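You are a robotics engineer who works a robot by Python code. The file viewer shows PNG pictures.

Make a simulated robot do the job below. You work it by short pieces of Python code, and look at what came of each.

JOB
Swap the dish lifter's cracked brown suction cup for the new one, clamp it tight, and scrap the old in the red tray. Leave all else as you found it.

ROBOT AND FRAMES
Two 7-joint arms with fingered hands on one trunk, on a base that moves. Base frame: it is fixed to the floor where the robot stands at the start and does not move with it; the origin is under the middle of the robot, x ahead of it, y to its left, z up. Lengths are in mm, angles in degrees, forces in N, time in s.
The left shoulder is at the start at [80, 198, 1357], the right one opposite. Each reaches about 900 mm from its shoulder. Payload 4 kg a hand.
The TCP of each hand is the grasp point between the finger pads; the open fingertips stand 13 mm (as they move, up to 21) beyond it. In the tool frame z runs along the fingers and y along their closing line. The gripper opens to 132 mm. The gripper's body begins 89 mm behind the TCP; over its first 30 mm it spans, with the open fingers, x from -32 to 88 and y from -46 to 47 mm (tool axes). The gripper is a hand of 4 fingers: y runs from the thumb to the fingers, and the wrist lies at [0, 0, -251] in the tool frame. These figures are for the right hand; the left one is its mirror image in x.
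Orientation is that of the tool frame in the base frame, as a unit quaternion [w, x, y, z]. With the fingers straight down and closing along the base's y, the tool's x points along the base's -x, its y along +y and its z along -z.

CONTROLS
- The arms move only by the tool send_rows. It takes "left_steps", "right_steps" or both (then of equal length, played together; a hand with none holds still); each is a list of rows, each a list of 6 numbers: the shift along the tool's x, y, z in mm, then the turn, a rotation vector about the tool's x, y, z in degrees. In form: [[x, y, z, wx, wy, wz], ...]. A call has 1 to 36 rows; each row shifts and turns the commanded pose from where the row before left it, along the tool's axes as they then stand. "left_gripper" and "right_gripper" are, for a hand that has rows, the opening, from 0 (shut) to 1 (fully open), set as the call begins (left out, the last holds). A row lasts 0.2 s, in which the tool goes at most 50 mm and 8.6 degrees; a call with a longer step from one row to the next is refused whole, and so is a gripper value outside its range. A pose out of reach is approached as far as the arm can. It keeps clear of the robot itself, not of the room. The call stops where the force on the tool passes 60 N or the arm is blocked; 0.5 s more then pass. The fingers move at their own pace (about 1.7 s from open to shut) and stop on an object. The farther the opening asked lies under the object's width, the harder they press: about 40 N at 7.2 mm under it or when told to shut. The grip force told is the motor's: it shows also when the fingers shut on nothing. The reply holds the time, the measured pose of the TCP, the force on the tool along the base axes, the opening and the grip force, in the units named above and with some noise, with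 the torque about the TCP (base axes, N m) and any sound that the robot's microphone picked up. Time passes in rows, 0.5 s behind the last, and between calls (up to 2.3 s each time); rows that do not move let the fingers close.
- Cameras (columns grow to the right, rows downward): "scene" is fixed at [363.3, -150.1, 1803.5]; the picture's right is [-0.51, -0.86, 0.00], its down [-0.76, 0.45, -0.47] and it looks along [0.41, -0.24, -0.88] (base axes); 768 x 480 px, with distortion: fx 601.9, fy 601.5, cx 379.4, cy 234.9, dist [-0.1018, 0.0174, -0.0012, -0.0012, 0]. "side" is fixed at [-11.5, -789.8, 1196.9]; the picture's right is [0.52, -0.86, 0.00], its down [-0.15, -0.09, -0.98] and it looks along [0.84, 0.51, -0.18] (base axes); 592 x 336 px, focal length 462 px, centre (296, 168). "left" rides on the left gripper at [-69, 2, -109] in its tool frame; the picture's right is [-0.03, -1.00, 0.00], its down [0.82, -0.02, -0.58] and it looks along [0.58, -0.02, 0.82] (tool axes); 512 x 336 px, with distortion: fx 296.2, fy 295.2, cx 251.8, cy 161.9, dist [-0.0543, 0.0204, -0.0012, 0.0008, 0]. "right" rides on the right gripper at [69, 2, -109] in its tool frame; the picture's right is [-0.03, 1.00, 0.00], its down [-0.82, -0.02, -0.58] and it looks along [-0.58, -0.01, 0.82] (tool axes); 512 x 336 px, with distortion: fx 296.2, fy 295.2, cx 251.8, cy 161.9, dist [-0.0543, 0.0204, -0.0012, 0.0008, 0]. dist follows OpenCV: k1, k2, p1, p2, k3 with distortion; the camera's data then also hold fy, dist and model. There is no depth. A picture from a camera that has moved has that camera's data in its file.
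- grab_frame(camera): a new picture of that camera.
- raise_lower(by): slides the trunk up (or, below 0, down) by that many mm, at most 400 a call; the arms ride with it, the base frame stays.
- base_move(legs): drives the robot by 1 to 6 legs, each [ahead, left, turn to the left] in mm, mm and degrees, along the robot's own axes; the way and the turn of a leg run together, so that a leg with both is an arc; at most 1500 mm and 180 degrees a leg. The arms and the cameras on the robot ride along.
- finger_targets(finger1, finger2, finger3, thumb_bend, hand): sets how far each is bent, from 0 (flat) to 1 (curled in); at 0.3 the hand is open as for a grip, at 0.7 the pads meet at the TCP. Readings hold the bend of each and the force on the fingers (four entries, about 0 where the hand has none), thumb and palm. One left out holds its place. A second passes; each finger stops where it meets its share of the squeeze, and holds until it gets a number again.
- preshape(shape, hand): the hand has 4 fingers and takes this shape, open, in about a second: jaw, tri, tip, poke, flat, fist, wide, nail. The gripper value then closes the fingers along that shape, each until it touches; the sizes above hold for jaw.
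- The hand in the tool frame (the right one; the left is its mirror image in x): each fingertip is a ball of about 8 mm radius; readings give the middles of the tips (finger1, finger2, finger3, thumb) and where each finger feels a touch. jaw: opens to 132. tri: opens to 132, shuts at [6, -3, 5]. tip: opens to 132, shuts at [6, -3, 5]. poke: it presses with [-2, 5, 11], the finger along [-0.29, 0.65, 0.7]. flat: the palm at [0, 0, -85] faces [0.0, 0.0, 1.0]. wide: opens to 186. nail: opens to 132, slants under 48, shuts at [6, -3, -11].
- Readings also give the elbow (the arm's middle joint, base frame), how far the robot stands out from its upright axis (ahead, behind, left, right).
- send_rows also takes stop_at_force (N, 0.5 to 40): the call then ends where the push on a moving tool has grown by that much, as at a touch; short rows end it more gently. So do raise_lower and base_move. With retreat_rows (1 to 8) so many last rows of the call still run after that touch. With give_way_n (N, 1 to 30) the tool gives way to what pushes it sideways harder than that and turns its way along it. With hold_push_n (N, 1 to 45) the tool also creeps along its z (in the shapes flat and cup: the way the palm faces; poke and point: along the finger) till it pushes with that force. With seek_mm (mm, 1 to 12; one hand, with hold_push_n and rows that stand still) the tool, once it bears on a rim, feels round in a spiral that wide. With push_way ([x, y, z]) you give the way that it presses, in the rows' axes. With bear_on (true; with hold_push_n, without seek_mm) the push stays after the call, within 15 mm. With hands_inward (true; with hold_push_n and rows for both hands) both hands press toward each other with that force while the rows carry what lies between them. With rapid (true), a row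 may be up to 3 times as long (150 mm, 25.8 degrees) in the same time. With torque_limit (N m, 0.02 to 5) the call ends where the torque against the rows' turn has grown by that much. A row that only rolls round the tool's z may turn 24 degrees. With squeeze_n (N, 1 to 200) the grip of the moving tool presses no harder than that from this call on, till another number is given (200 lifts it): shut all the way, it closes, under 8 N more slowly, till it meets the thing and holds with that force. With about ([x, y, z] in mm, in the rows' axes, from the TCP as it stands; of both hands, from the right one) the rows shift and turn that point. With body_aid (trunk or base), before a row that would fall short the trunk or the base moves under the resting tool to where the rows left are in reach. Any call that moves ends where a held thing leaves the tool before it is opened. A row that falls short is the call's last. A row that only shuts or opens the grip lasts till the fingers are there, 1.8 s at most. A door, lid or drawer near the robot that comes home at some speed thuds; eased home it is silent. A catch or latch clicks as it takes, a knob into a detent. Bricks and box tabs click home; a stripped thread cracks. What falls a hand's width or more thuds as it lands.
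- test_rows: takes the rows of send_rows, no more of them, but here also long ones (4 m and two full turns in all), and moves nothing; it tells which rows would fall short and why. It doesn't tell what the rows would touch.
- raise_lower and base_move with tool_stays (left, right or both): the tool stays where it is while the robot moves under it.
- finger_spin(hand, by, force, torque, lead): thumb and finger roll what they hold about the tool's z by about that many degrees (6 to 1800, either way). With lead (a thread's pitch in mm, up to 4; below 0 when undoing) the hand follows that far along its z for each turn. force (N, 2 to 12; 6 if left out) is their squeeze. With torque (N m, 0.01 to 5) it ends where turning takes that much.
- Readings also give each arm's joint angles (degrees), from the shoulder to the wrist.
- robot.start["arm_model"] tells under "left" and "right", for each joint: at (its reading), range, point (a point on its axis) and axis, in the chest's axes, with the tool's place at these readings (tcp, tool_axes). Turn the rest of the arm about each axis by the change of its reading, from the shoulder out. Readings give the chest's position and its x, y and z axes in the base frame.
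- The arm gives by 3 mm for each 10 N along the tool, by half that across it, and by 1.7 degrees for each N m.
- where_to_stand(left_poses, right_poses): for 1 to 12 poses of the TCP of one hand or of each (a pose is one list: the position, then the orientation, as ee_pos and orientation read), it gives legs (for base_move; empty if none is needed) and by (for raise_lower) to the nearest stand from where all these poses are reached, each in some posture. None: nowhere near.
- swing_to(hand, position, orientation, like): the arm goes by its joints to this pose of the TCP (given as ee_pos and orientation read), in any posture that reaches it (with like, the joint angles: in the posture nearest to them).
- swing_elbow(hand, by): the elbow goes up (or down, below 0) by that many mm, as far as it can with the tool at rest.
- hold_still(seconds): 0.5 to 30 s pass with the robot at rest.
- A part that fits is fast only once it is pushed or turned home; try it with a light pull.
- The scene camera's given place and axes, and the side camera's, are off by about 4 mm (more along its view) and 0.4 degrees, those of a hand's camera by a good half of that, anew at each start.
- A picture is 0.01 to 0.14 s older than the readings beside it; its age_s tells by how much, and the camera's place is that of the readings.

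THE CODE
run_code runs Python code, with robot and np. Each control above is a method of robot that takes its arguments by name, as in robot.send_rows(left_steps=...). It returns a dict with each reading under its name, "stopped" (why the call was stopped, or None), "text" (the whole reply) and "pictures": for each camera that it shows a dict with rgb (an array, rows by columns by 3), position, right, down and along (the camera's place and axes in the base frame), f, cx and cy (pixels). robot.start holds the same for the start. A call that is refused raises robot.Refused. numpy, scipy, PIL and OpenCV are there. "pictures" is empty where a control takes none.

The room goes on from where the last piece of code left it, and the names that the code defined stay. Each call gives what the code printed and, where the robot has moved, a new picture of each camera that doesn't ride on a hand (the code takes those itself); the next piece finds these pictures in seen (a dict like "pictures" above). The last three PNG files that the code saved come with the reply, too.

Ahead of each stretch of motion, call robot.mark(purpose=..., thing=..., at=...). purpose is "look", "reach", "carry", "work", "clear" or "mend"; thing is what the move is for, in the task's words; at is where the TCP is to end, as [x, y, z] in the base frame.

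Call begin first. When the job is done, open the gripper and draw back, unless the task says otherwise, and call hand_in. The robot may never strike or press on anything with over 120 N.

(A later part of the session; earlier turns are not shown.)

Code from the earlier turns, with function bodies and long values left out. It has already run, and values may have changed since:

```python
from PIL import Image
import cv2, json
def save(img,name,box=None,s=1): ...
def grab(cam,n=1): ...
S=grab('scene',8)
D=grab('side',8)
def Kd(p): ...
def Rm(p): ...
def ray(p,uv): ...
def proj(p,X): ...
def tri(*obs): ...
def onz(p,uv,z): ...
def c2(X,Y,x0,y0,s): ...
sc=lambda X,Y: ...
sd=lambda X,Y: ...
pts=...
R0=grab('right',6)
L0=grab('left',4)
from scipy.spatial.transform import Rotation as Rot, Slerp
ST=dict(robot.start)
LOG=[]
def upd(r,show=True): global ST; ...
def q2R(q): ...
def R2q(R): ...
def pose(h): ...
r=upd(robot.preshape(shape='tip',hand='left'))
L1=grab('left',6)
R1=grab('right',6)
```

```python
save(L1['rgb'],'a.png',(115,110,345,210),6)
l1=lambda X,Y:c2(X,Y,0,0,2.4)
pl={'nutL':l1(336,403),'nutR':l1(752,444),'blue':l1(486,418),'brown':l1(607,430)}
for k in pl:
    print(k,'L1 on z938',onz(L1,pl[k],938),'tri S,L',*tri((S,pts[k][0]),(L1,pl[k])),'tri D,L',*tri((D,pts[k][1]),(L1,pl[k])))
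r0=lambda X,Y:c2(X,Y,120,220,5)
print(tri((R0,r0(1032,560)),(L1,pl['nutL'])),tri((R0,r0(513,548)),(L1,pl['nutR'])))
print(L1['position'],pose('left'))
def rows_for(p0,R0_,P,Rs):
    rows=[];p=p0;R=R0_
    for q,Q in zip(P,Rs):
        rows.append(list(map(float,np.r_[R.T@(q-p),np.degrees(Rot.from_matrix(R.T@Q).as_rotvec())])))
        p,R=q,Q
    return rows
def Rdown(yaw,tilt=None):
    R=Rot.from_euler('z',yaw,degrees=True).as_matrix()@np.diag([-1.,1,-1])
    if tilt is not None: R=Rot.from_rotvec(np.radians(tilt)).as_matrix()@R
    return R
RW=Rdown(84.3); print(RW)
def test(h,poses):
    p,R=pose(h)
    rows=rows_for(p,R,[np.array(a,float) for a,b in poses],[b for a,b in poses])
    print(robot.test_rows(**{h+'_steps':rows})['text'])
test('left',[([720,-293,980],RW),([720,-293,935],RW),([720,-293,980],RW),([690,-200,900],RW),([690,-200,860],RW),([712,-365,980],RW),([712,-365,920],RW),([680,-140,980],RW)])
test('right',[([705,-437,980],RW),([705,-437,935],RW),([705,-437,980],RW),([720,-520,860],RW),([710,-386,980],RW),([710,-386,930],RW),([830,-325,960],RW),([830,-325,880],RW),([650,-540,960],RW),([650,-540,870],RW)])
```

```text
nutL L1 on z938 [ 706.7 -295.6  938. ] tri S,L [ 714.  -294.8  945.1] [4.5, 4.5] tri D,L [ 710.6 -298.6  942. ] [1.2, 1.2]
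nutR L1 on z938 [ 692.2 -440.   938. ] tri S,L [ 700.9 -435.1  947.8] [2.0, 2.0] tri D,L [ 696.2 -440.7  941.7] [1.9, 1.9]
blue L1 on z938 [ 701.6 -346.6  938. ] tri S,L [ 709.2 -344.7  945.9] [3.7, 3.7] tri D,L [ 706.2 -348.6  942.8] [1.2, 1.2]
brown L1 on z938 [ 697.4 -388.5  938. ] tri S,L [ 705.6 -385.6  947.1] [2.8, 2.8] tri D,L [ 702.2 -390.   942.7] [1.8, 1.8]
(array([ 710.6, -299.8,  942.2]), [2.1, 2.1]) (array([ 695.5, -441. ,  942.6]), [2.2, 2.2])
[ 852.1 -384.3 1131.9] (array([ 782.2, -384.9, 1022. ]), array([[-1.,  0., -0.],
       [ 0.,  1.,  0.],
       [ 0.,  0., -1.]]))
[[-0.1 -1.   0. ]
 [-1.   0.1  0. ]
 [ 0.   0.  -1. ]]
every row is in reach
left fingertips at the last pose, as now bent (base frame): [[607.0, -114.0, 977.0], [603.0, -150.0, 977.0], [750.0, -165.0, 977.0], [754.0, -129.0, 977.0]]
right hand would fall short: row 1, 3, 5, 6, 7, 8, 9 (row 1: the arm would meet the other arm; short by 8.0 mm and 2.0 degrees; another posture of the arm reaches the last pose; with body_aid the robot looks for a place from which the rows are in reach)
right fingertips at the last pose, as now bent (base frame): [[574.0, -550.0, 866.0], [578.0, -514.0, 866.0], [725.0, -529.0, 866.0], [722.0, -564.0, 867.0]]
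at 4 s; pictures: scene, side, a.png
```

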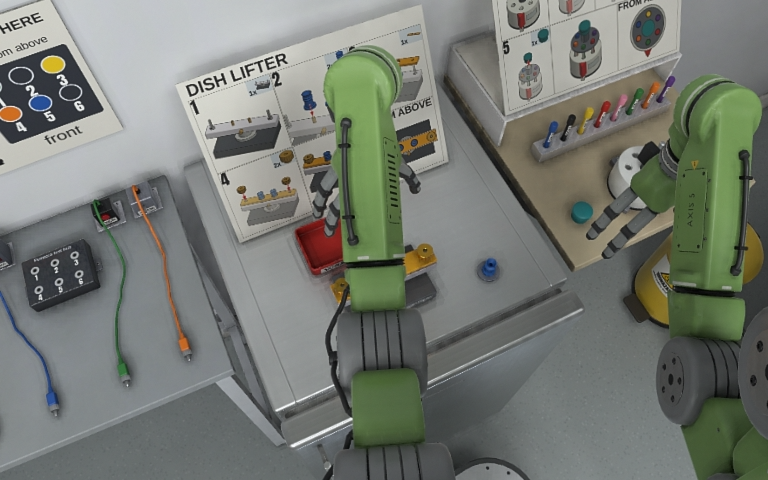

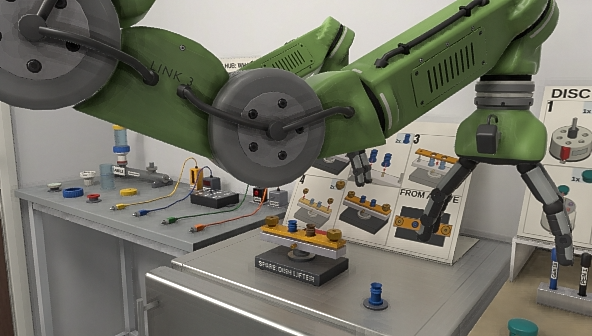

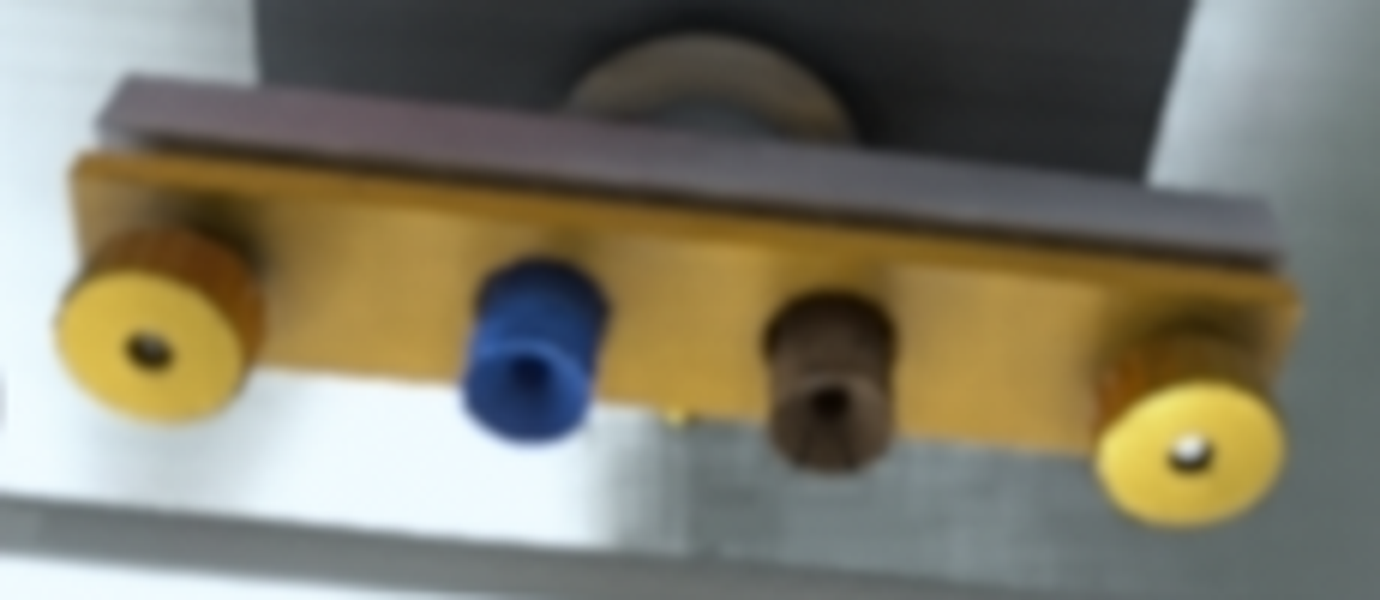

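```python
from scipy.interpolate import CubicSpline, PchipInterpolator
def plan(p0,R0_,wps,vmax=38.,wmax=7.5,n=None,rnd=18.):
    """smooth path through waypoints [(p,R)], corners rounded, eased at both ends"""
    Ps=[np.array(p0,float)]+[np.array(a,float) for a,b in wps]; Rs=[R0_]+[b for a,b in wps]
    seg=[max(np.linalg.norm(Ps[i+1]-Ps[i]),np.degrees(Rot.from_matrix(Rs[i].T@Rs[i+1]).magnitude())*vmax/wmax,1e-3) for i in range(len(wps))]
    s=np.r_[0,np.cumsum(seg)]; L=s[-1]
    sl=Slerp(s,Rot.from_matrix(Rs)); Ps=np.array(Ps)
    lin=lambda t:np.array([np.interp(t,s,Ps[:,k]) for k in range(3)]).T
    if n is None: n=int(np.ceil(L/vmax))+2
    w=np.ones(n)
    if n>=3: w[0]=w[-1]=0.4
    if n>=6: w[0]=w[-1]=0.3; w[1]=w[-2]=0.7
    t=np.clip(np.cumsum(w)/w.sum()*L,0,L)
    P=[]
    for ti in t:
        h=min(rnd,ti,L-ti)
        P.append(lin(np.linspace(ti-h,ti+h,15)).mean(0))
    return P,list(sl(t).as_matrix())
CMD={}
def cur(h):
    return CMD[h] if h in CMD else pose(h)
def brief(r,hs):
    print('t',r.get('time_s'),'stopped:',r['stopped'])
    for l in r['text'].split('\n'):
        k=l.split(':')[0]
        if k.startswith(('left_','right_')):
            if any(k.startswith(h) for h in hs) and not k.endswith(('elbow','shape')): print('  ',l)
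        elif not k.startswith(('time_s','trunk','robot x','stands','chest')): print('  ',l)
def go(left=None,right=None,n=None,vmax=38.,tail=0,show=True,rnd=18.,**kw):
    W={h:w for h,w in (('left',left),('right',right)) if w is not None}
    if n is None: n=max(len(plan(*cur(h),w,vmax=vmax)[0]) for h,w in W.items())
    a={}
    for h,w in W.items():
        P,Rs=plan(*cur(h),w,n=n,vmax=vmax,rnd=rnd); a[h+'_steps']=rows_for(*cur(h),P,Rs)+[[0.]*6]*tail
    r=upd(robot.send_rows(**a,**kw),False)
    for h,w in W.items():
        if r['stopped'] or any(k in kw for k in('hold_push_n','give_way_n')): CMD.pop(h,None)
        else: CMD[h]=(np.array(w[-1][0],float),w[-1][1])
    if show: brief(r,W.keys())
    return r
def tips(h):
    p,R=pose(h); return p+np.array(ST[h+'_fingertips'])@R.T
robot.mark(purpose='reach',thing='left thumb nut',at=[710,-304,975])
r=go(left=[([707,-304,975],RW)],left_gripper=0.33)
print(tips('left'))
L2=grab('left',6); save(L2['rgb'],'a.png',None,2.4)
```

```text
t 7.8 stopped: None
   left_ee_pos: [705.8, -304.6, 977.1]
   left_orientation: [0.0, -0.67, 0.743, 0.001]
   left_force: [0.1, -0.8, -1.2]
   left_wrist_torque: [0.03, -0.02, -0.03]
   left_gripper_width: 42.8
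   left_finger_force: 0.2
   left_bend: [0.57, 0.57, 0.57, 0.57]
   left_finger forces: [0.0, 0.0, 0.0, 0.0, 0.0, 0.0]
   left_fingertips: [[-18.1, 30.1, 4.3], [17.7, 29.7, 5.1], [18.0, -29.6, 5.2], [-17.6, -30.3, 4.8]]
   left_joint angles: [-21.8, 9.8, 42.2, 66.4, 104.7, 165.1, -59.4]
   left joints allow a turn about the tool's z of: [140.0, -230.0]
[[ 677.7 -283.5  972.9]
 [ 674.4 -319.1  972. ]
 [ 733.4 -325.5  971.8]
 [ 737.7 -290.2  972.3]]
at 8 s; pictures: scene, side, a.png
```

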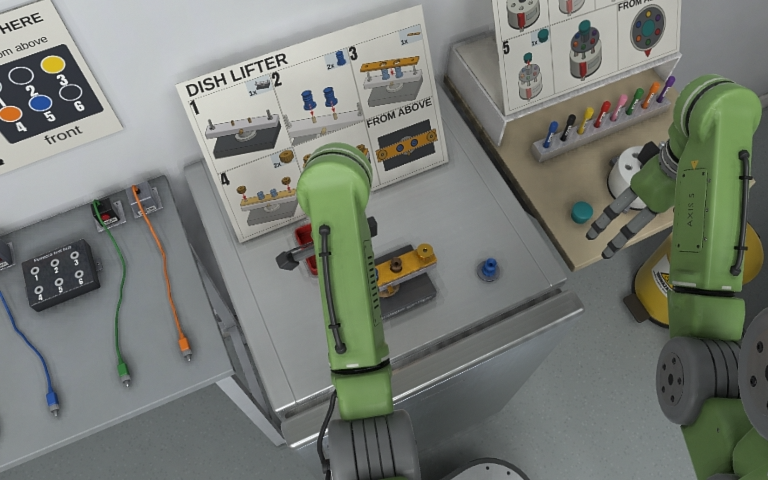

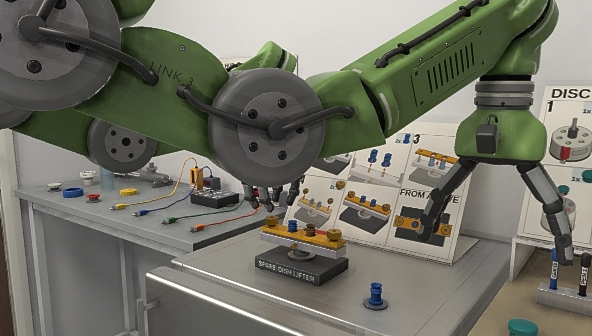

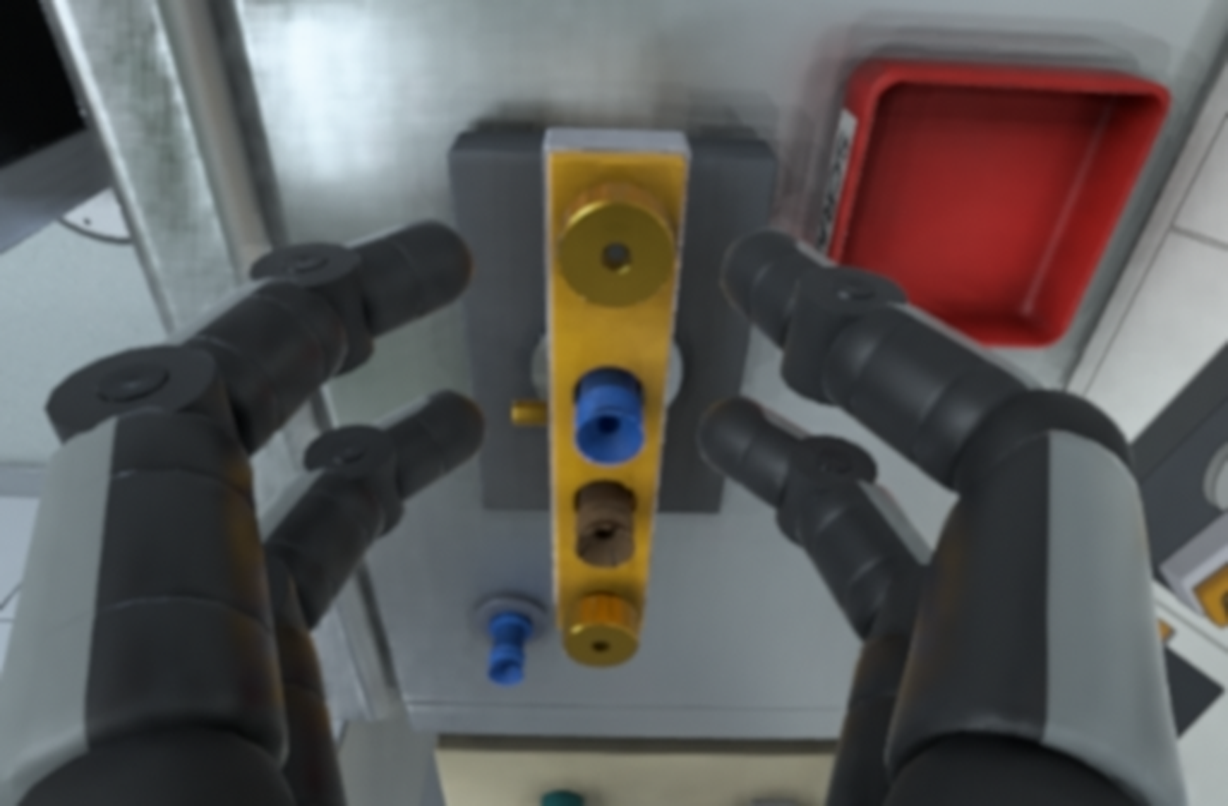

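```python
def grab(cam,n=1):
    ims=[];ps=[]
    for i in range(n):
        p=robot.grab_frame(camera=cam)['pictures'][cam]
        ims.append(p['rgb'].astype(np.float32));ps.append(p)
    p=dict(p); p['rgb']=np.clip(np.mean(ims,0)+0.5,0,255).astype(np.uint8)
    for k in('position','right','down','along'): p[k]=np.mean([q[k] for q in ps],0)
    p['sd']=np.std([q['position'] for q in ps],0)
    if cam in('left','right'): p['tcp']=pose(cam); p['tips']=np.array(ST[cam+'_fingertips']); p['hand']=cam
    return p
L2=grab('left',8); print(L2['sd'],L2['position'])
np.set_printoptions(precision=3,suppress=True)
p,R=pose('left')
print(R.T@(L2['position']-p), Rm(L2)@R)
for k in('left','right'):
    pp=robot.start['pictures'][k]; p_=np.array(robot.start[k+'_ee_pos']);R_=q2R(robot.start[k+'_orientation'])
    print(k,R_.T@(pp['position']-p_),Rm(pp)@R_)
def crop(p,box,s,name,circ=None,pts=None,gamma=1):
    im=Image.fromarray(p['rgb']).crop(box); im=np.array(im.resize((int(im.width*s),int(im.height*s)),Image.BICUBIC))
    if gamma!=1: im=(255*(im/255.)**gamma).astype(np.uint8)
    im=np.ascontiguousarray(im)
    T=lambda uv:(np.array(uv)+0.5-np.array(box[:2]))*s
    for c in (circ or []):
        for a in T(c): cv2.circle(im,(int(round(a[0])),int(round(a[1]))),1,(255,0,255),-1)
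    for a in (pts if pts is not None else []):
        a=T(a); cv2.drawMarker(im,(int(round(a[0])),int(round(a[1]))),(0,255,0),cv2.MARKER_CROSS,12,1)
    if name: Image.fromarray(im).save(name)
    return im
def ring(c,r,n=48,R=np.eye(3)):
    a=np.linspace(0,2*np.pi,n,endpoint=False); return np.array(c,float)+(np.c_[r*np.cos(a),r*np.sin(a),0*a])@R.T
def ball(p,c,r=8,n=40):
    v=np.array(c)-p['position']; v/=np.linalg.norm(v); a=np.cross(v,[1,0.3,0]);a/=np.linalg.norm(a);b=np.cross(v,a)
    return proj(p,ring(c,r,n,np.c_[a,b,v]))
T4=p+np.array([[-18,29.8,5],[18,29.8,5],[18,-29.8,5],[-18,-29.8,5]])@R.T
crop(L2,(150,40,360,210),6,'a.png',[ball(L2,t) for t in T4],gamma=0.7)
crop(L2,(190,140,290,295),7,'b.png')
print(tri((L1,c2(152,348,115,110,6)),(L2,c2(616,256,0,0,2.4))),tri((L1,c2(1190,453,115,110,6)),(L2,c2(600,646,0,0,2.4))))
```

```text
[0. 0. 0.] [ 711.  -235.5 1086.1]
[ -69.414    2.11  -108.904] [[-0.027 -1.    -0.   ]
 [ 0.816 -0.022 -0.578]
 [ 0.577 -0.016  0.816]]
left [ -69.178    1.522 -110.836] [[-0.027 -1.    -0.001]
 [ 0.816 -0.022 -0.577]
 [ 0.577 -0.017  0.817]]
right [  68.283    2.483 -108.542] [[-0.026  1.    -0.001]
 [-0.816 -0.021 -0.578]
 [-0.577 -0.014  0.816]]
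(array([ 709.351, -299.17 ,  943.682]), [1.6, 1.6]) (array([ 694.155, -439.467,  942.82 ]), [1.3, 1.3])
at 8 s; pictures: a.png, b.png
```

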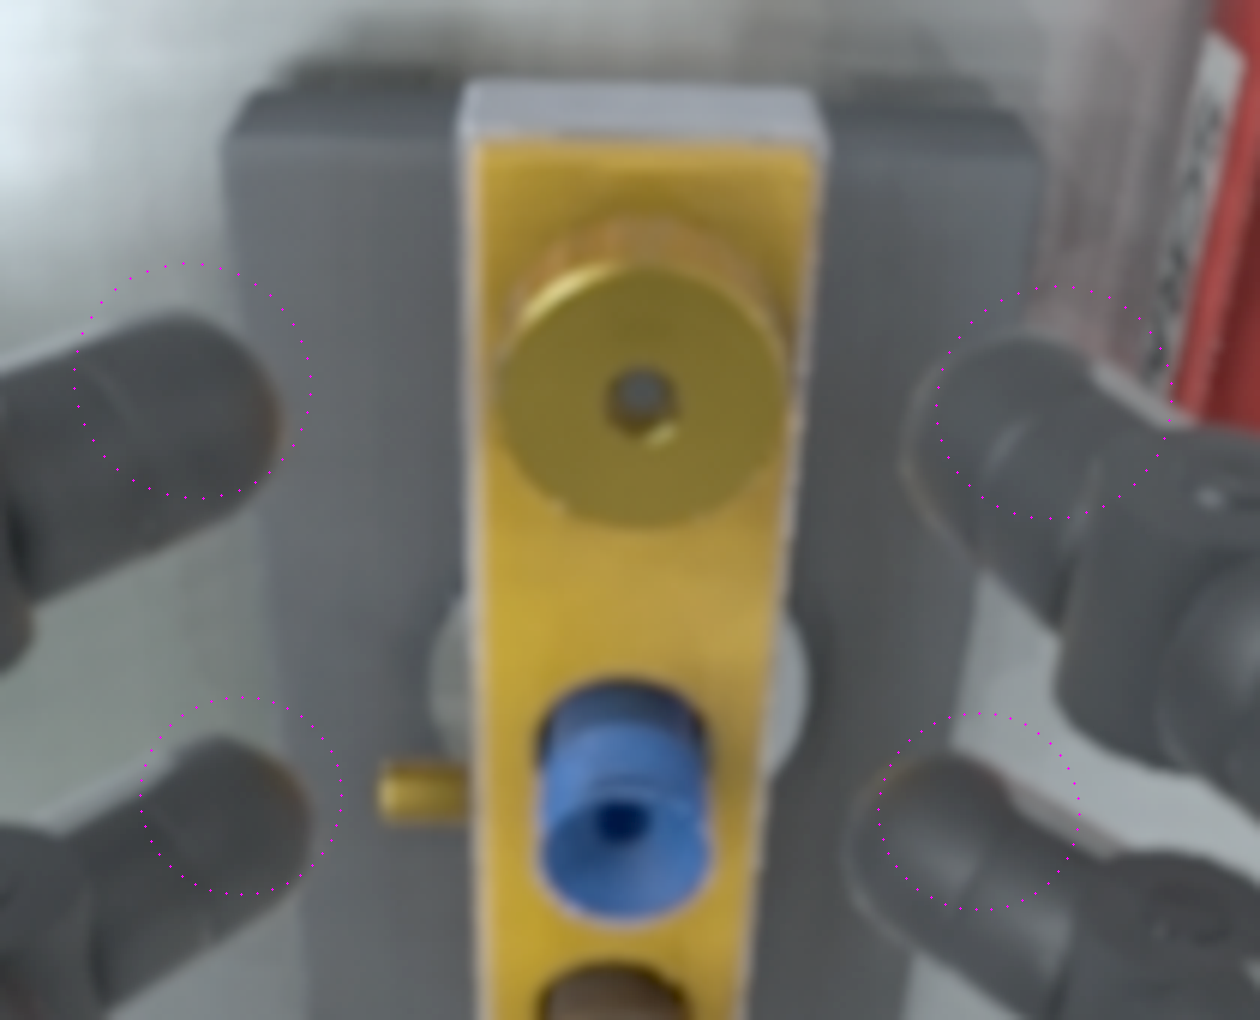

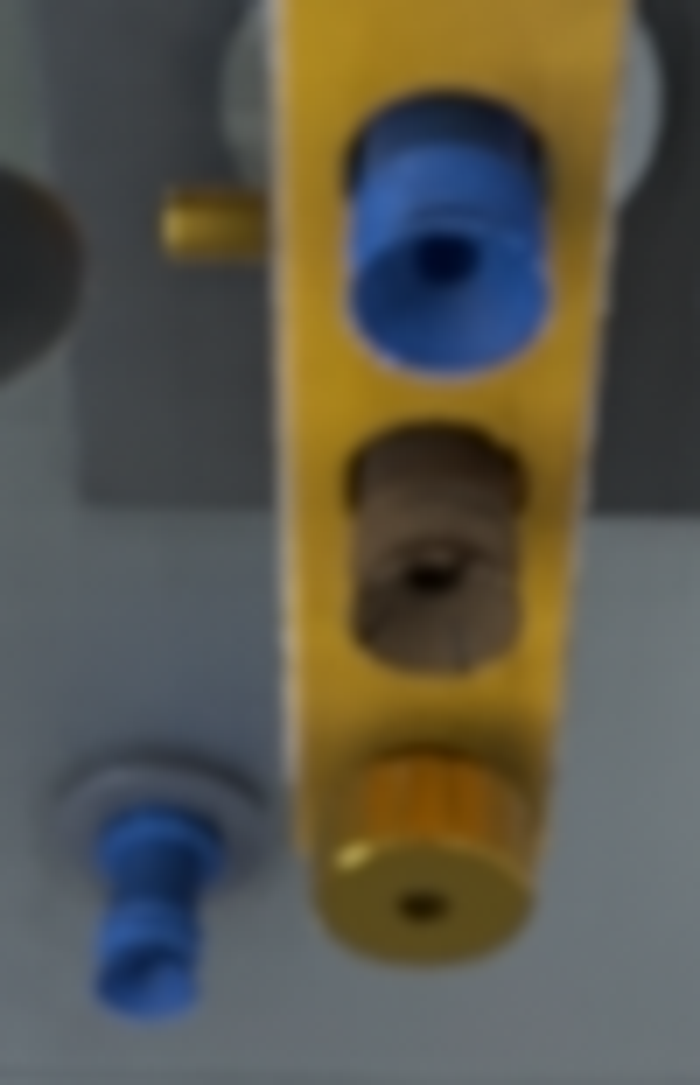

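```python
from scipy.optimize import least_squares
MT={'left':(np.array([-69.3,1.9,-109.4]),np.array([[-0.0272,-0.9996,0],[0.8160,-0.0222,-0.5776],[0.5774,-0.0157,0.8163]])),
    'right':(np.array([69.3,1.9,-109.4]),np.array([[-0.0272,0.9996,0],[-0.8160,-0.0222,-0.5776],[-0.5774,-0.0157,0.8163]]))}
for k in MT:
    u_,s_,v_=np.linalg.svd(MT[k][1]); MT[k]=(MT[k][0],u_@v_)
def tool_from_cam(p,h):
    t,M=MT[h]; R=Rm(p).T@M; u_,s_,v_=np.linalg.svd(R); R=u_@v_
    return p['position']-R@t,R
def corr(p,h,c):
    P_,R=tool_from_cam(p,h); t,M=MT[h]
    q=dict(p); q['position']=P_+R@(t+c[:3])
    A=(R@Rot.from_rotvec(np.radians(c[3:6])).as_matrix()@M.T).T
    q['right'],q['down'],q['along']=A
    return q
def toolcam(h,c):
    t,M=MT[h]; q={k:L2[k] for k in('f','fy','cx','cy','dist')}
    q['position']=t+c[:3]; q['right'],q['down'],q['along']=(Rot.from_rotvec(np.radians(c[3:6])).as_matrix()@M.T).T
    return q
print(tool_from_cam(L2,'left'),tool_from_cam(L1,'left'))
a1=lambda X,Y:c2(X,Y,115,110,6); a2=lambda X,Y:c2(X,Y,150,40,6); b2=lambda X,Y:c2(X,Y,190,140,7)
OBL=[(L1,'nutL',a1(152,347)),(L1,'nutR',a1(1190,453)),(L1,'blue',a1(527,391)),(L1,'brown',a1(830,422)),
     (L2,'nutL',a2(641,396)),(L2,'nutR',b2(423,903)),(L2,'blue',b2(450,303)),(L2,'brown',b2(436,608))]
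# inner edge of the tips: (tool point, picture u)
TIPL=[([-18,29.8,5],a2(281,425)[0],1),([-18,-29.8,5],a2(903,455)[0],-1),([18,29.8,5],a2(312,820)[0],1),([18,-29.8,5],a2(845,850)[0],-1)]
def bundle(h,OB,TP,init,extra=None):
    names=sorted({o[1] for o in OB}); pics=[]
    for o in OB:
        if not any(o[0] is q for q in pics): pics.append(o[0])
    def un(x): return x[:6],{n:x[7+3*i:10+3*i] for i,n in enumerate(names)},x[7+3*len(names):].reshape(-1,3)
    def f(x):
        c,X,dp=un(x); r=list(c[:3]/2.5)+list(c[3:]/0.3)+[x[6]/1.0]+list(dp.ravel()/0.3)
        cp=[corr(q,h,c) for q in pics]
        for q,d in zip(cp,dp): q['position']=q['position']+d
        for p,n,uv in OB:
            q=cp[[p is z for z in pics].index(True)]
            r+=list((proj(q,X[n])[0]-uv)/0.4)
        tc=toolcam(h,c)
        for t,u,sg in TP:
            b=ball(tc,t,8+x[6],120)[:,0]; r.append(((b.max() if sg>0 else b.min())-u)/0.6)
        if 'nutL' in X and 'nutR' in X: r.append((X['nutL'][2]-X['nutR'][2])/0.2)
        if 'blue' in X and 'brown' in X: r.append((X['blue'][2]-X['brown'][2])/0.3)
        if extra: r+=extra(X)
        return np.array(r)
    x0=np.r_[np.zeros(7),np.concatenate([init[n] for n in names]),np.zeros(3*len(pics))]
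    s=least_squares(f,x0); sd=np.sqrt(np.diag(np.linalg.inv(s.jac.T@s.jac)))
    c,X,dp=un(s.x); cs,Xs,_=un(sd)
    print('mount',c,'sd',cs,'rtip',s.x[6],'cost',2*s.cost,len(s.fun)-len(x0))
    for n in names: print(' ',n,X[n],Xs[n])
    return c,X
INIT={'nutL':[710,-298,942.],'nutR':[696,-441,942.],'blue':[706,-348,943.],'brown':[702,-390,943.]}
cL,XL=bundle('left',OBL,TIPL,INIT)
q=corr(L2,'left',cL); tc=toolcam('left',cL)
crop(L2,(150,40,360,210),6,'a.png',[ball(tc,t[0]) for t in TIPL]+[proj(q,ring(XL['nutL'],12)),proj(q,ring(XL['blue'],8.5))],gamma=0.7)
```

```text
(array([ 705.599, -304.456,  976.6  ]), array([[-0.103, -0.995, -0.001],
       [-0.995,  0.103,  0.002],
       [-0.001,  0.001, -1.   ]])) (array([ 782.668, -385.954, 1022.58 ]), array([[-1.   ,  0.003, -0.001],
       [ 0.003,  1.   ,  0.   ],
       [ 0.001,  0.   , -1.   ]]))
mount [-0.7   -1.876  0.134 -0.007  0.065 -0.21 ] sd [1.816 0.528 2.327 0.219 0.245 0.21 ] rtip 0.05715634714511841 cost 6.758238660783551 10
  blue [ 705.563 -350.702  944.03 ] [0.413 0.526 3.463]
  brown [ 701.358 -390.861  943.798] [0.462 0.539 3.46 ]
  nutL [ 710.345 -300.21   942.493] [0.416 1.015 3.532]
  nutR [ 696.149 -441.256  942.515] [0.576 1.029 3.525]
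at 8 s; pictures: a.png
```

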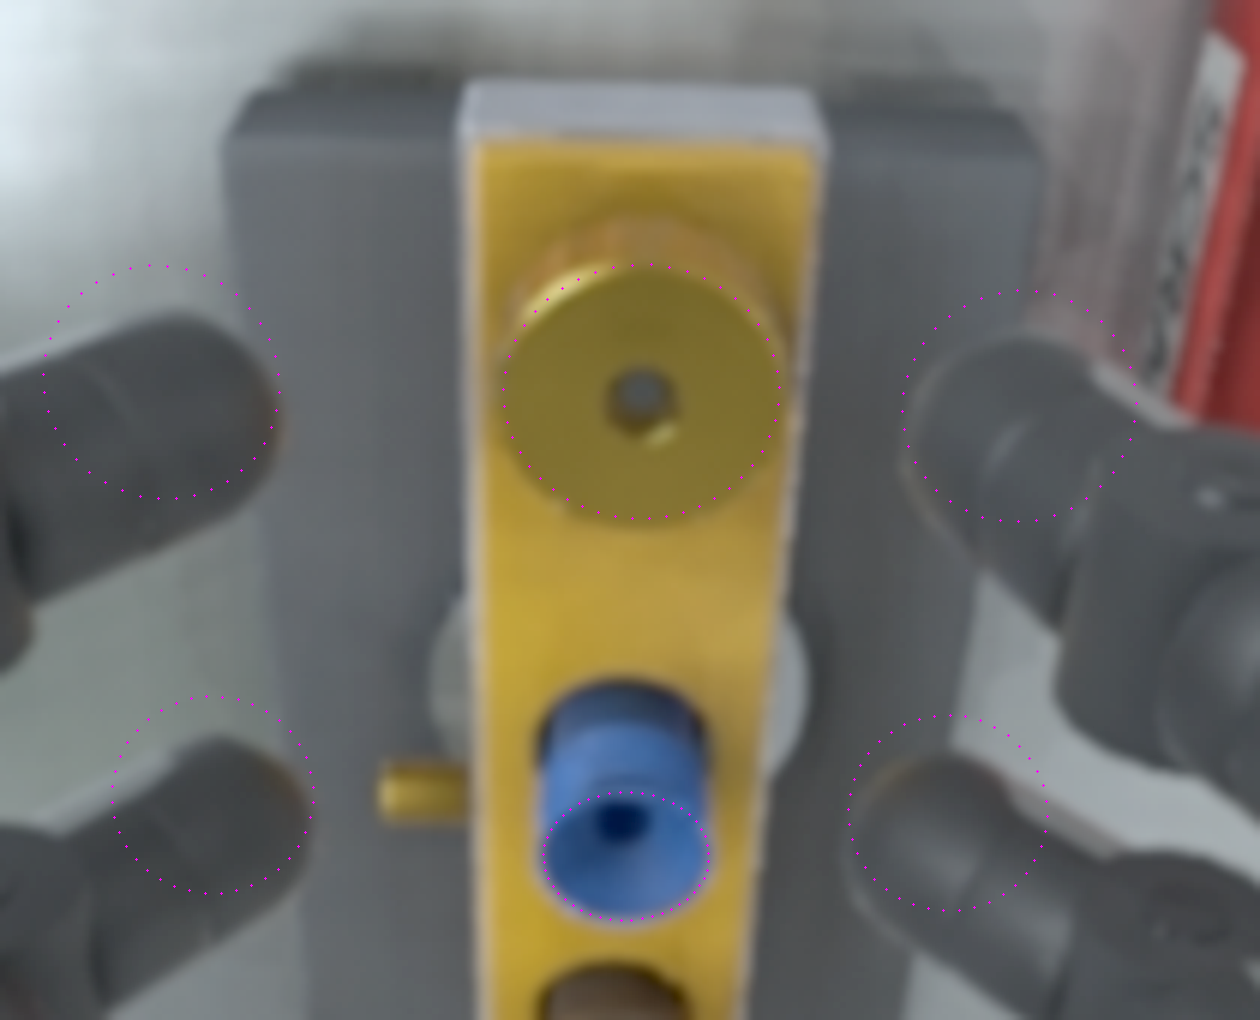

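```python
np.set_printoptions(precision=2,suppress=True)
def sync(h,p=None):
    """take the commanded pose as the mean of the reading and the hand camera's place"""
    p=p or grab(h); P_,R=tool_from_cam(p,h); a,Rr=pose(h)
    print('cam-derived',P_,'reading',a,'tilt',np.degrees(Rot.from_matrix(R@RW.T).as_rotvec()))
    CMD[h]=((P_+a)/2,R); return CMD[h]
sync('left',L2)
robot.mark(purpose='reach',thing='left thumb nut',at=[710.3,-300.2,941.5])
r=go(left=[([710.3,-300.2,960],RW),([710.3,-300.2,942],RW)],left_gripper=0.15,n=6,rnd=8,tail=1)
L3=grab('left',6); print(tool_from_cam(L3,'left')[0])
q=corr(L3,'left',cL); tc=toolcam('left',cL); w=ST['left_gripper_width']/2+8.2
crop(L3,(150,50,360,250),5,'a.png',[ball(tc,[x,y,5]) for x in(-18,18) for y in(-w,w)]+[proj(q,ring(XL['nutL'],12)),proj(q,ring(XL['blue'],8.5))],gamma=0.7)
D3=grab('side',4); crop(D3,(235,180,355,270),9,'b.png')
```

```text
cam-derived [ 705.6  -304.46  976.6 ] reading [ 705.8 -304.6  977.1] tilt [ 0.09  0.07 -0.22]
t 9.6 stopped: None
   left_ee_pos: [711.7, -297.9, 942.2]
   left_orientation: [0.001, -0.673, 0.74, -0.003]
   left_force: [1.2, 0.5, 1.2]
   left_wrist_torque: [-0.02, 0.02, -0.02]
   left_gripper_width: 19.6
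   left_finger_force: 0.1
   left_bend: [0.64, 0.64, 0.64, 0.64]
   left_finger forces: [0.0, 0.0, 0.1, 0.1, 0.0, 0.1]
   left_fingertips: [[-18.4, 16.7, 5.3], [18.8, 16.8, 5.0], [18.2, -16.4, 4.6], [-17.9, -17.6, 4.7]]
   left_joint angles: [-20.9, 11.3, 33.9, 69.3, 117.1, 151.4, -47.4]
   left joints allow a turn about the tool's z of: [140.0, -230.0]
[ 710.39 -298.34  943.4 ]
at 10 s; pictures: scene, side, a.png, b.png
```

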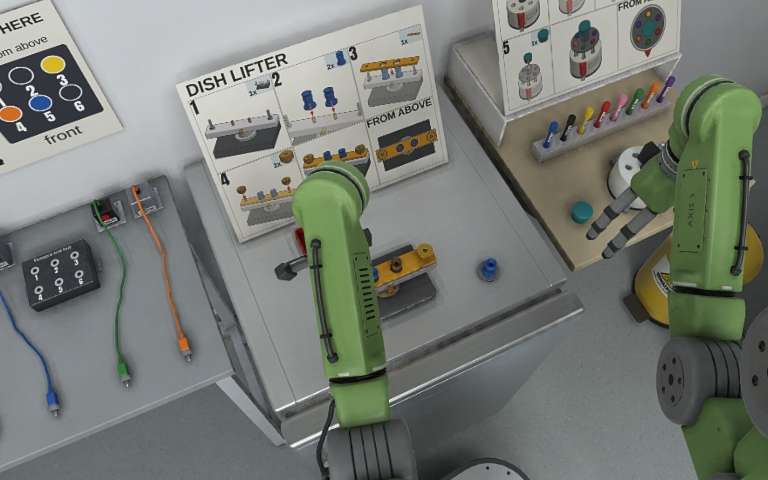

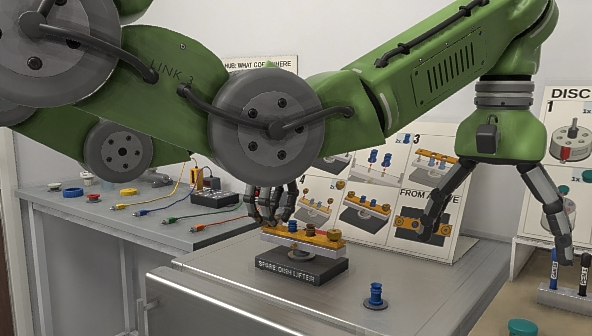

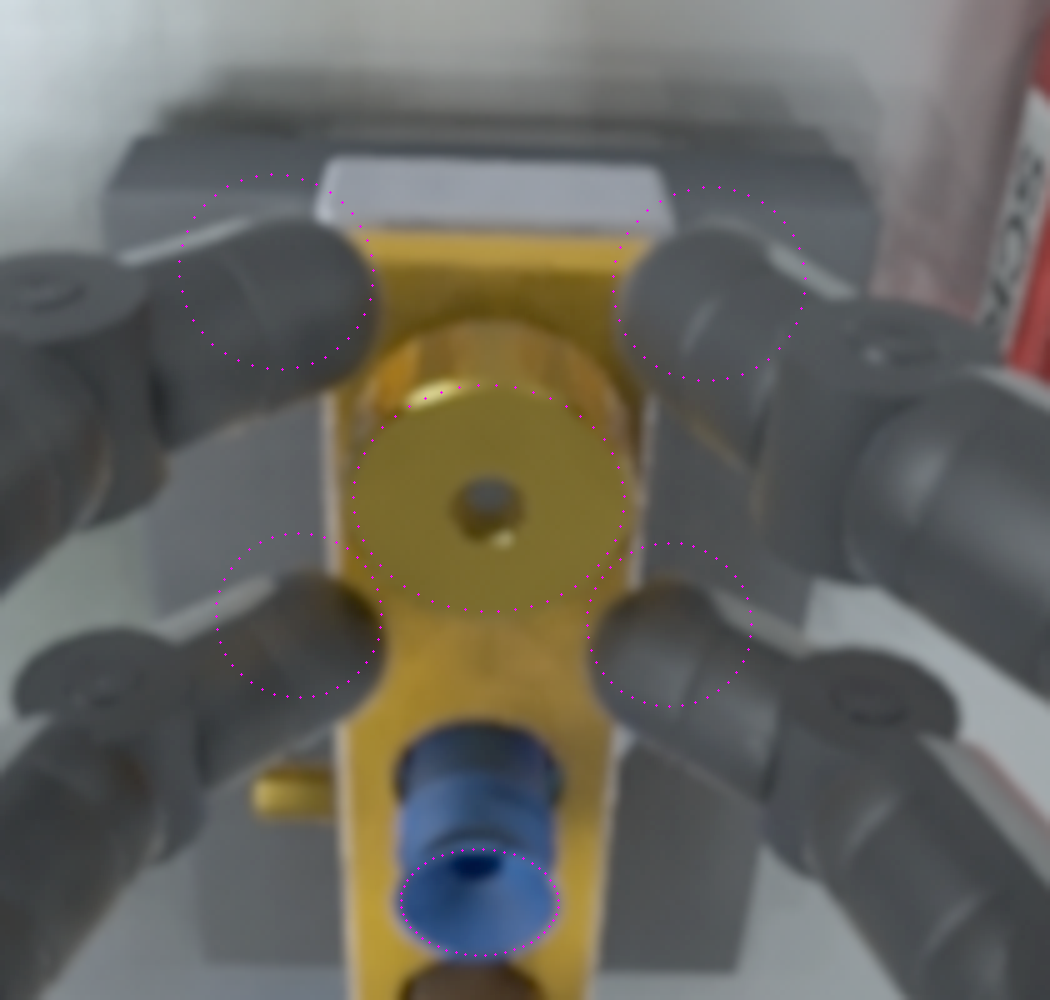

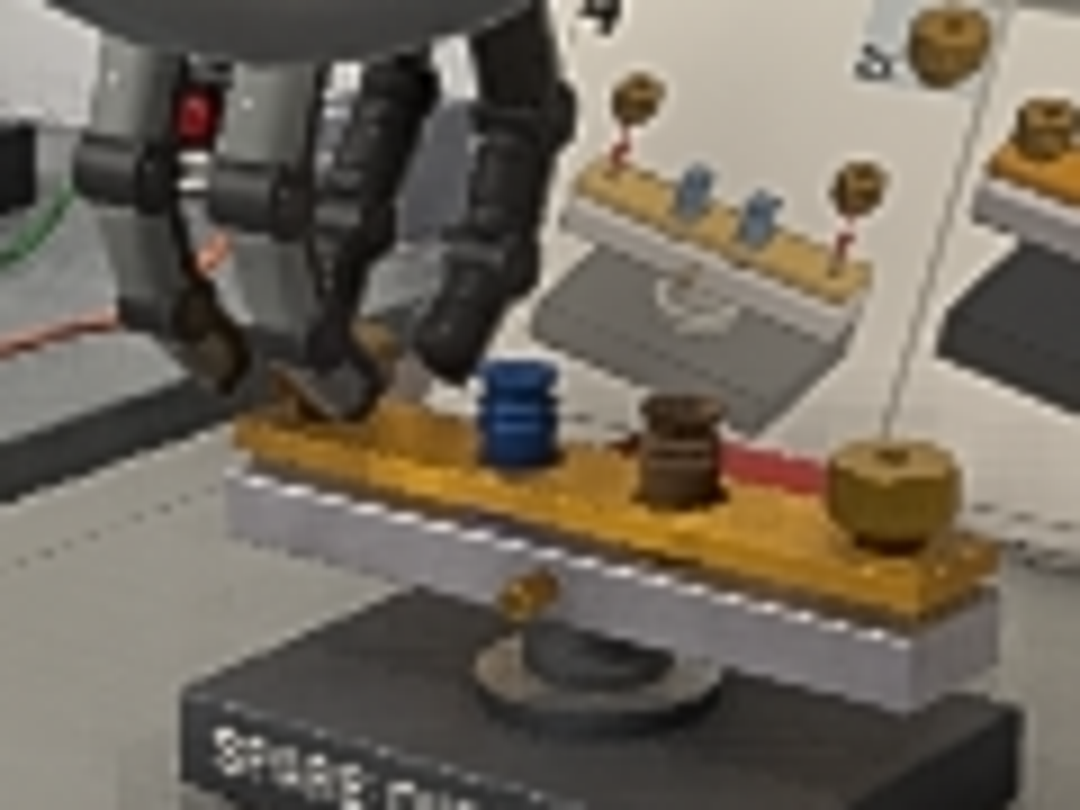

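```python
Z=[0.]*6
def rows(h,rs,show=True,**kw):
    r=upd(robot.send_rows(**{h+'_steps':[list(map(float,x)) for x in rs]},**kw),False)
    if show: brief(r,[h])
    return r
r=rows('left',[[1.0,0,0.5,0,0,0],Z,Z,Z],left_gripper=0.0,squeeze_n=6)
L4=grab('left',6); print(tool_from_cam(L4,'left')[0])
q=corr(L4,'left',cL)
crop(L4,(150,50,360,250),5,'a.png',[ball(tc,t) for t in ST['left_fingertips']]+[proj(q,ring(XL['nutL'],12)),proj(q,ring(XL['blue'],8.5))],gamma=0.7)
```

```text
t 10.9 stopped: None
   left_ee_pos: [710.6, -299.1, 943.5]
   left_orientation: [0.001, -0.673, 0.74, -0.003]
   left_force: [-0.1, 0.7, 0.1]
   left_mean force: [0.07, 0.35, -0.3]
   left_wrist_torque: [0.02, -0.02, 0.0]
   left_gripper_width: 1.4
   left_finger_force: 2.7
   left_bend: [0.68, 0.7, 0.7, 0.68]
   left_finger forces: [0.8, 0.0, 0.1, 0.0, 0.3, 0.0]
   left_fingertips: [[-18.5, 11.0, 6.7], [17.6, 6.1, 6.6], [17.9, -7.1, 6.2], [-18.1, -10.4, 6.1]]
   left_touch: [[-12.0, 8.3, 6.4], -, -, [-12.1, -7.9, 6.2]]
   left_joint angles: [-21.0, 11.4, 33.6, 69.3, 117.2, 151.3, -47.1]
   left joints allow a turn about the tool's z of: [140.0, -230.0]
[ 710.58 -299.79  942.1 ]
at 11 s; pictures: scene, side, a.png
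```

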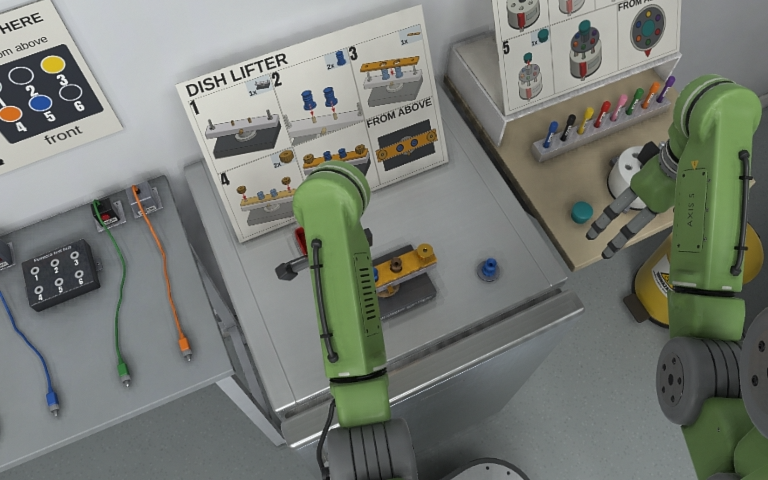

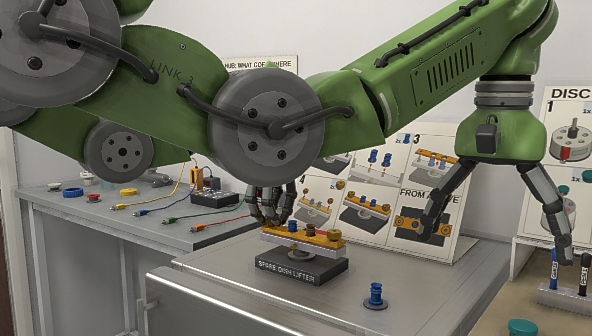

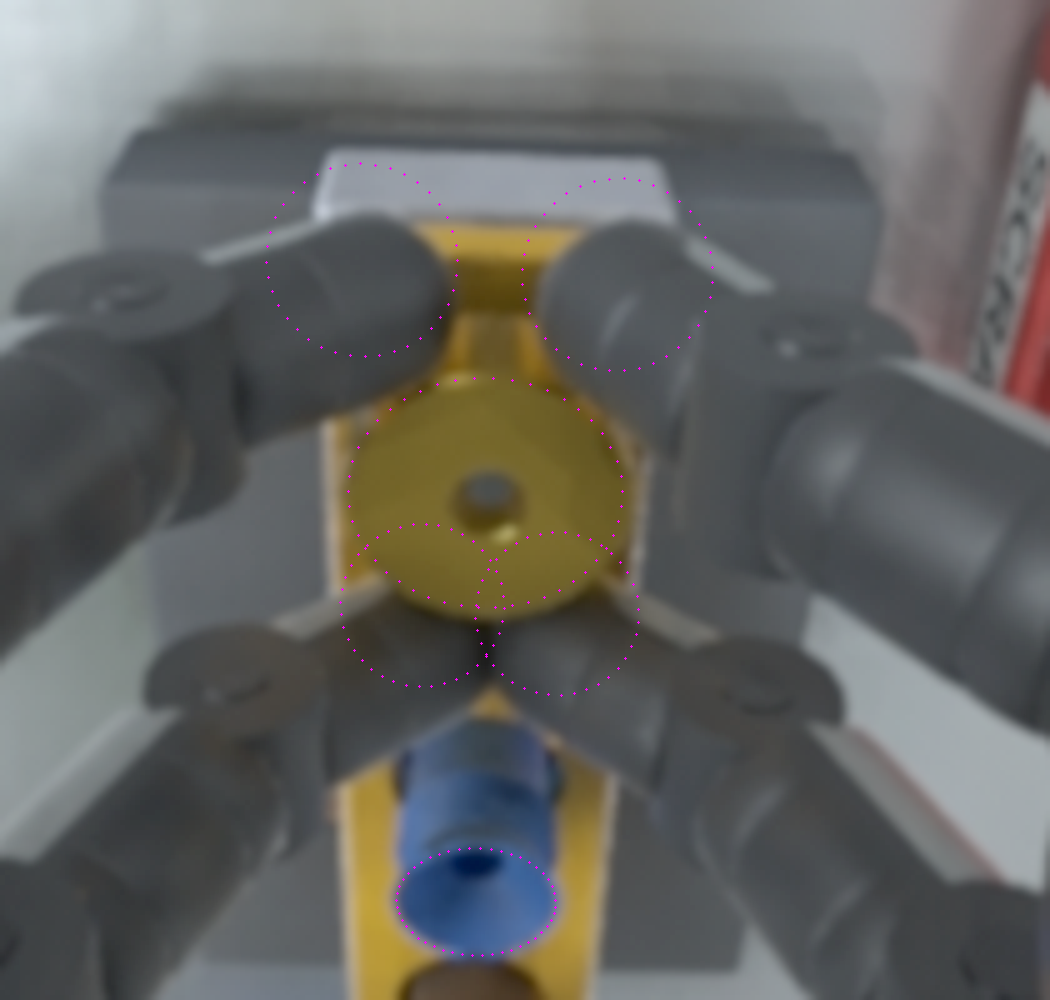

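```python
def avgpose(p):
    """average the camera-derived tool place with the reading taken beside it"""
    h=p['hand']; P_,R=tool_from_cam(p,h); q=dict(p); q['position']=p['position']+(p['tcp'][0]-P_)/2; return q
L2a,L3a,L4a=avgpose(L2),avgpose(L3),avgpose(L4)
a3=lambda X,Y:c2(X,Y,150,50,5)
OBL=[(L1,'nutL',a1(152,347)),(L1,'nutR',a1(1190,453)),(L1,'blue',a1(527,391)),(L1,'brown',a1(830,422)),
     (L2a,'nutL',a2(641,396)),(L2a,'nutR',b2(423,903)),(L2a,'blue',b2(450,303)),(L2a,'brown',b2(436,608)),
     (L3a,'nutL',a3(488,509)),(L3a,'blue',a3(480,904)),(L4a,'nutL',a3(488,501)),(L4a,'blue',a3(480,902))]
P4,R4=tool_from_cam(L4a,'left')
def ex(X):
    t=R4.T@(X['nutL']-P4); return [(t[0]+2.7)/0.5,(t[1]-0.2)/0.5]
cL,XL=bundle('left',OBL,TIPL,INIT,ex)
tc=toolcam('left',cL); q=corr(L4a,'left',cL)
print(P4,R4.T@(XL['nutL']-P4))
n0=XL['nutL']
crop(L4,(150,50,360,250),5,'a.png',[ball(tc,t,7) for t in ST['left_fingertips']]+[proj(q,ring(n0,12.3)),proj(q,ring(XL['blue'],8.5))],gamma=0.7)
q=corr(L3a,'left',cL)
crop(L3,(190,70,310,230),7,'b.png',[proj(q,ring(n0,12.3)),proj(q,ring(n0-[0,0,12],12.3)),proj(q,ring(XL['blue'],8.5)),proj(q,ring(XL['blue']-[0,0,20],10))],gamma=0.7)
print(robot.test_rows(left_steps=[[0,0,0,0,0,-20]]*5)['text'])
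```

```text
mount [-5.13 -1.94  0.48 -0.14  0.25 -0.31] sd [0.94 0.5  2.32 0.2  0.19 0.2 ] rtip -0.3032555740548926 cost 25.549223730795052 20
  blue [ 706.15 -349.71  940.84] [0.26 0.4  2.57]
  brown [ 701.89 -390.76  940.63] [0.42 0.51 2.58]
  nutL [ 710.85 -297.88  939.45] [0.22 0.4  2.62]
  nutR [ 696.73 -442.16  939.48] [0.56 0.77 2.62]
[ 710.59 -299.45  942.8 ] [-1.6  -0.1   3.35]
every row is in reach
left fingertips at the last pose, as now bent (base frame): [[693.0, -313.0, 936.0], [728.0, -305.0, 936.0], [727.0, -292.0, 936.0], [691.0, -291.0, 936.0]]
at 11 s; pictures: scene, side, a.png, b.png
```

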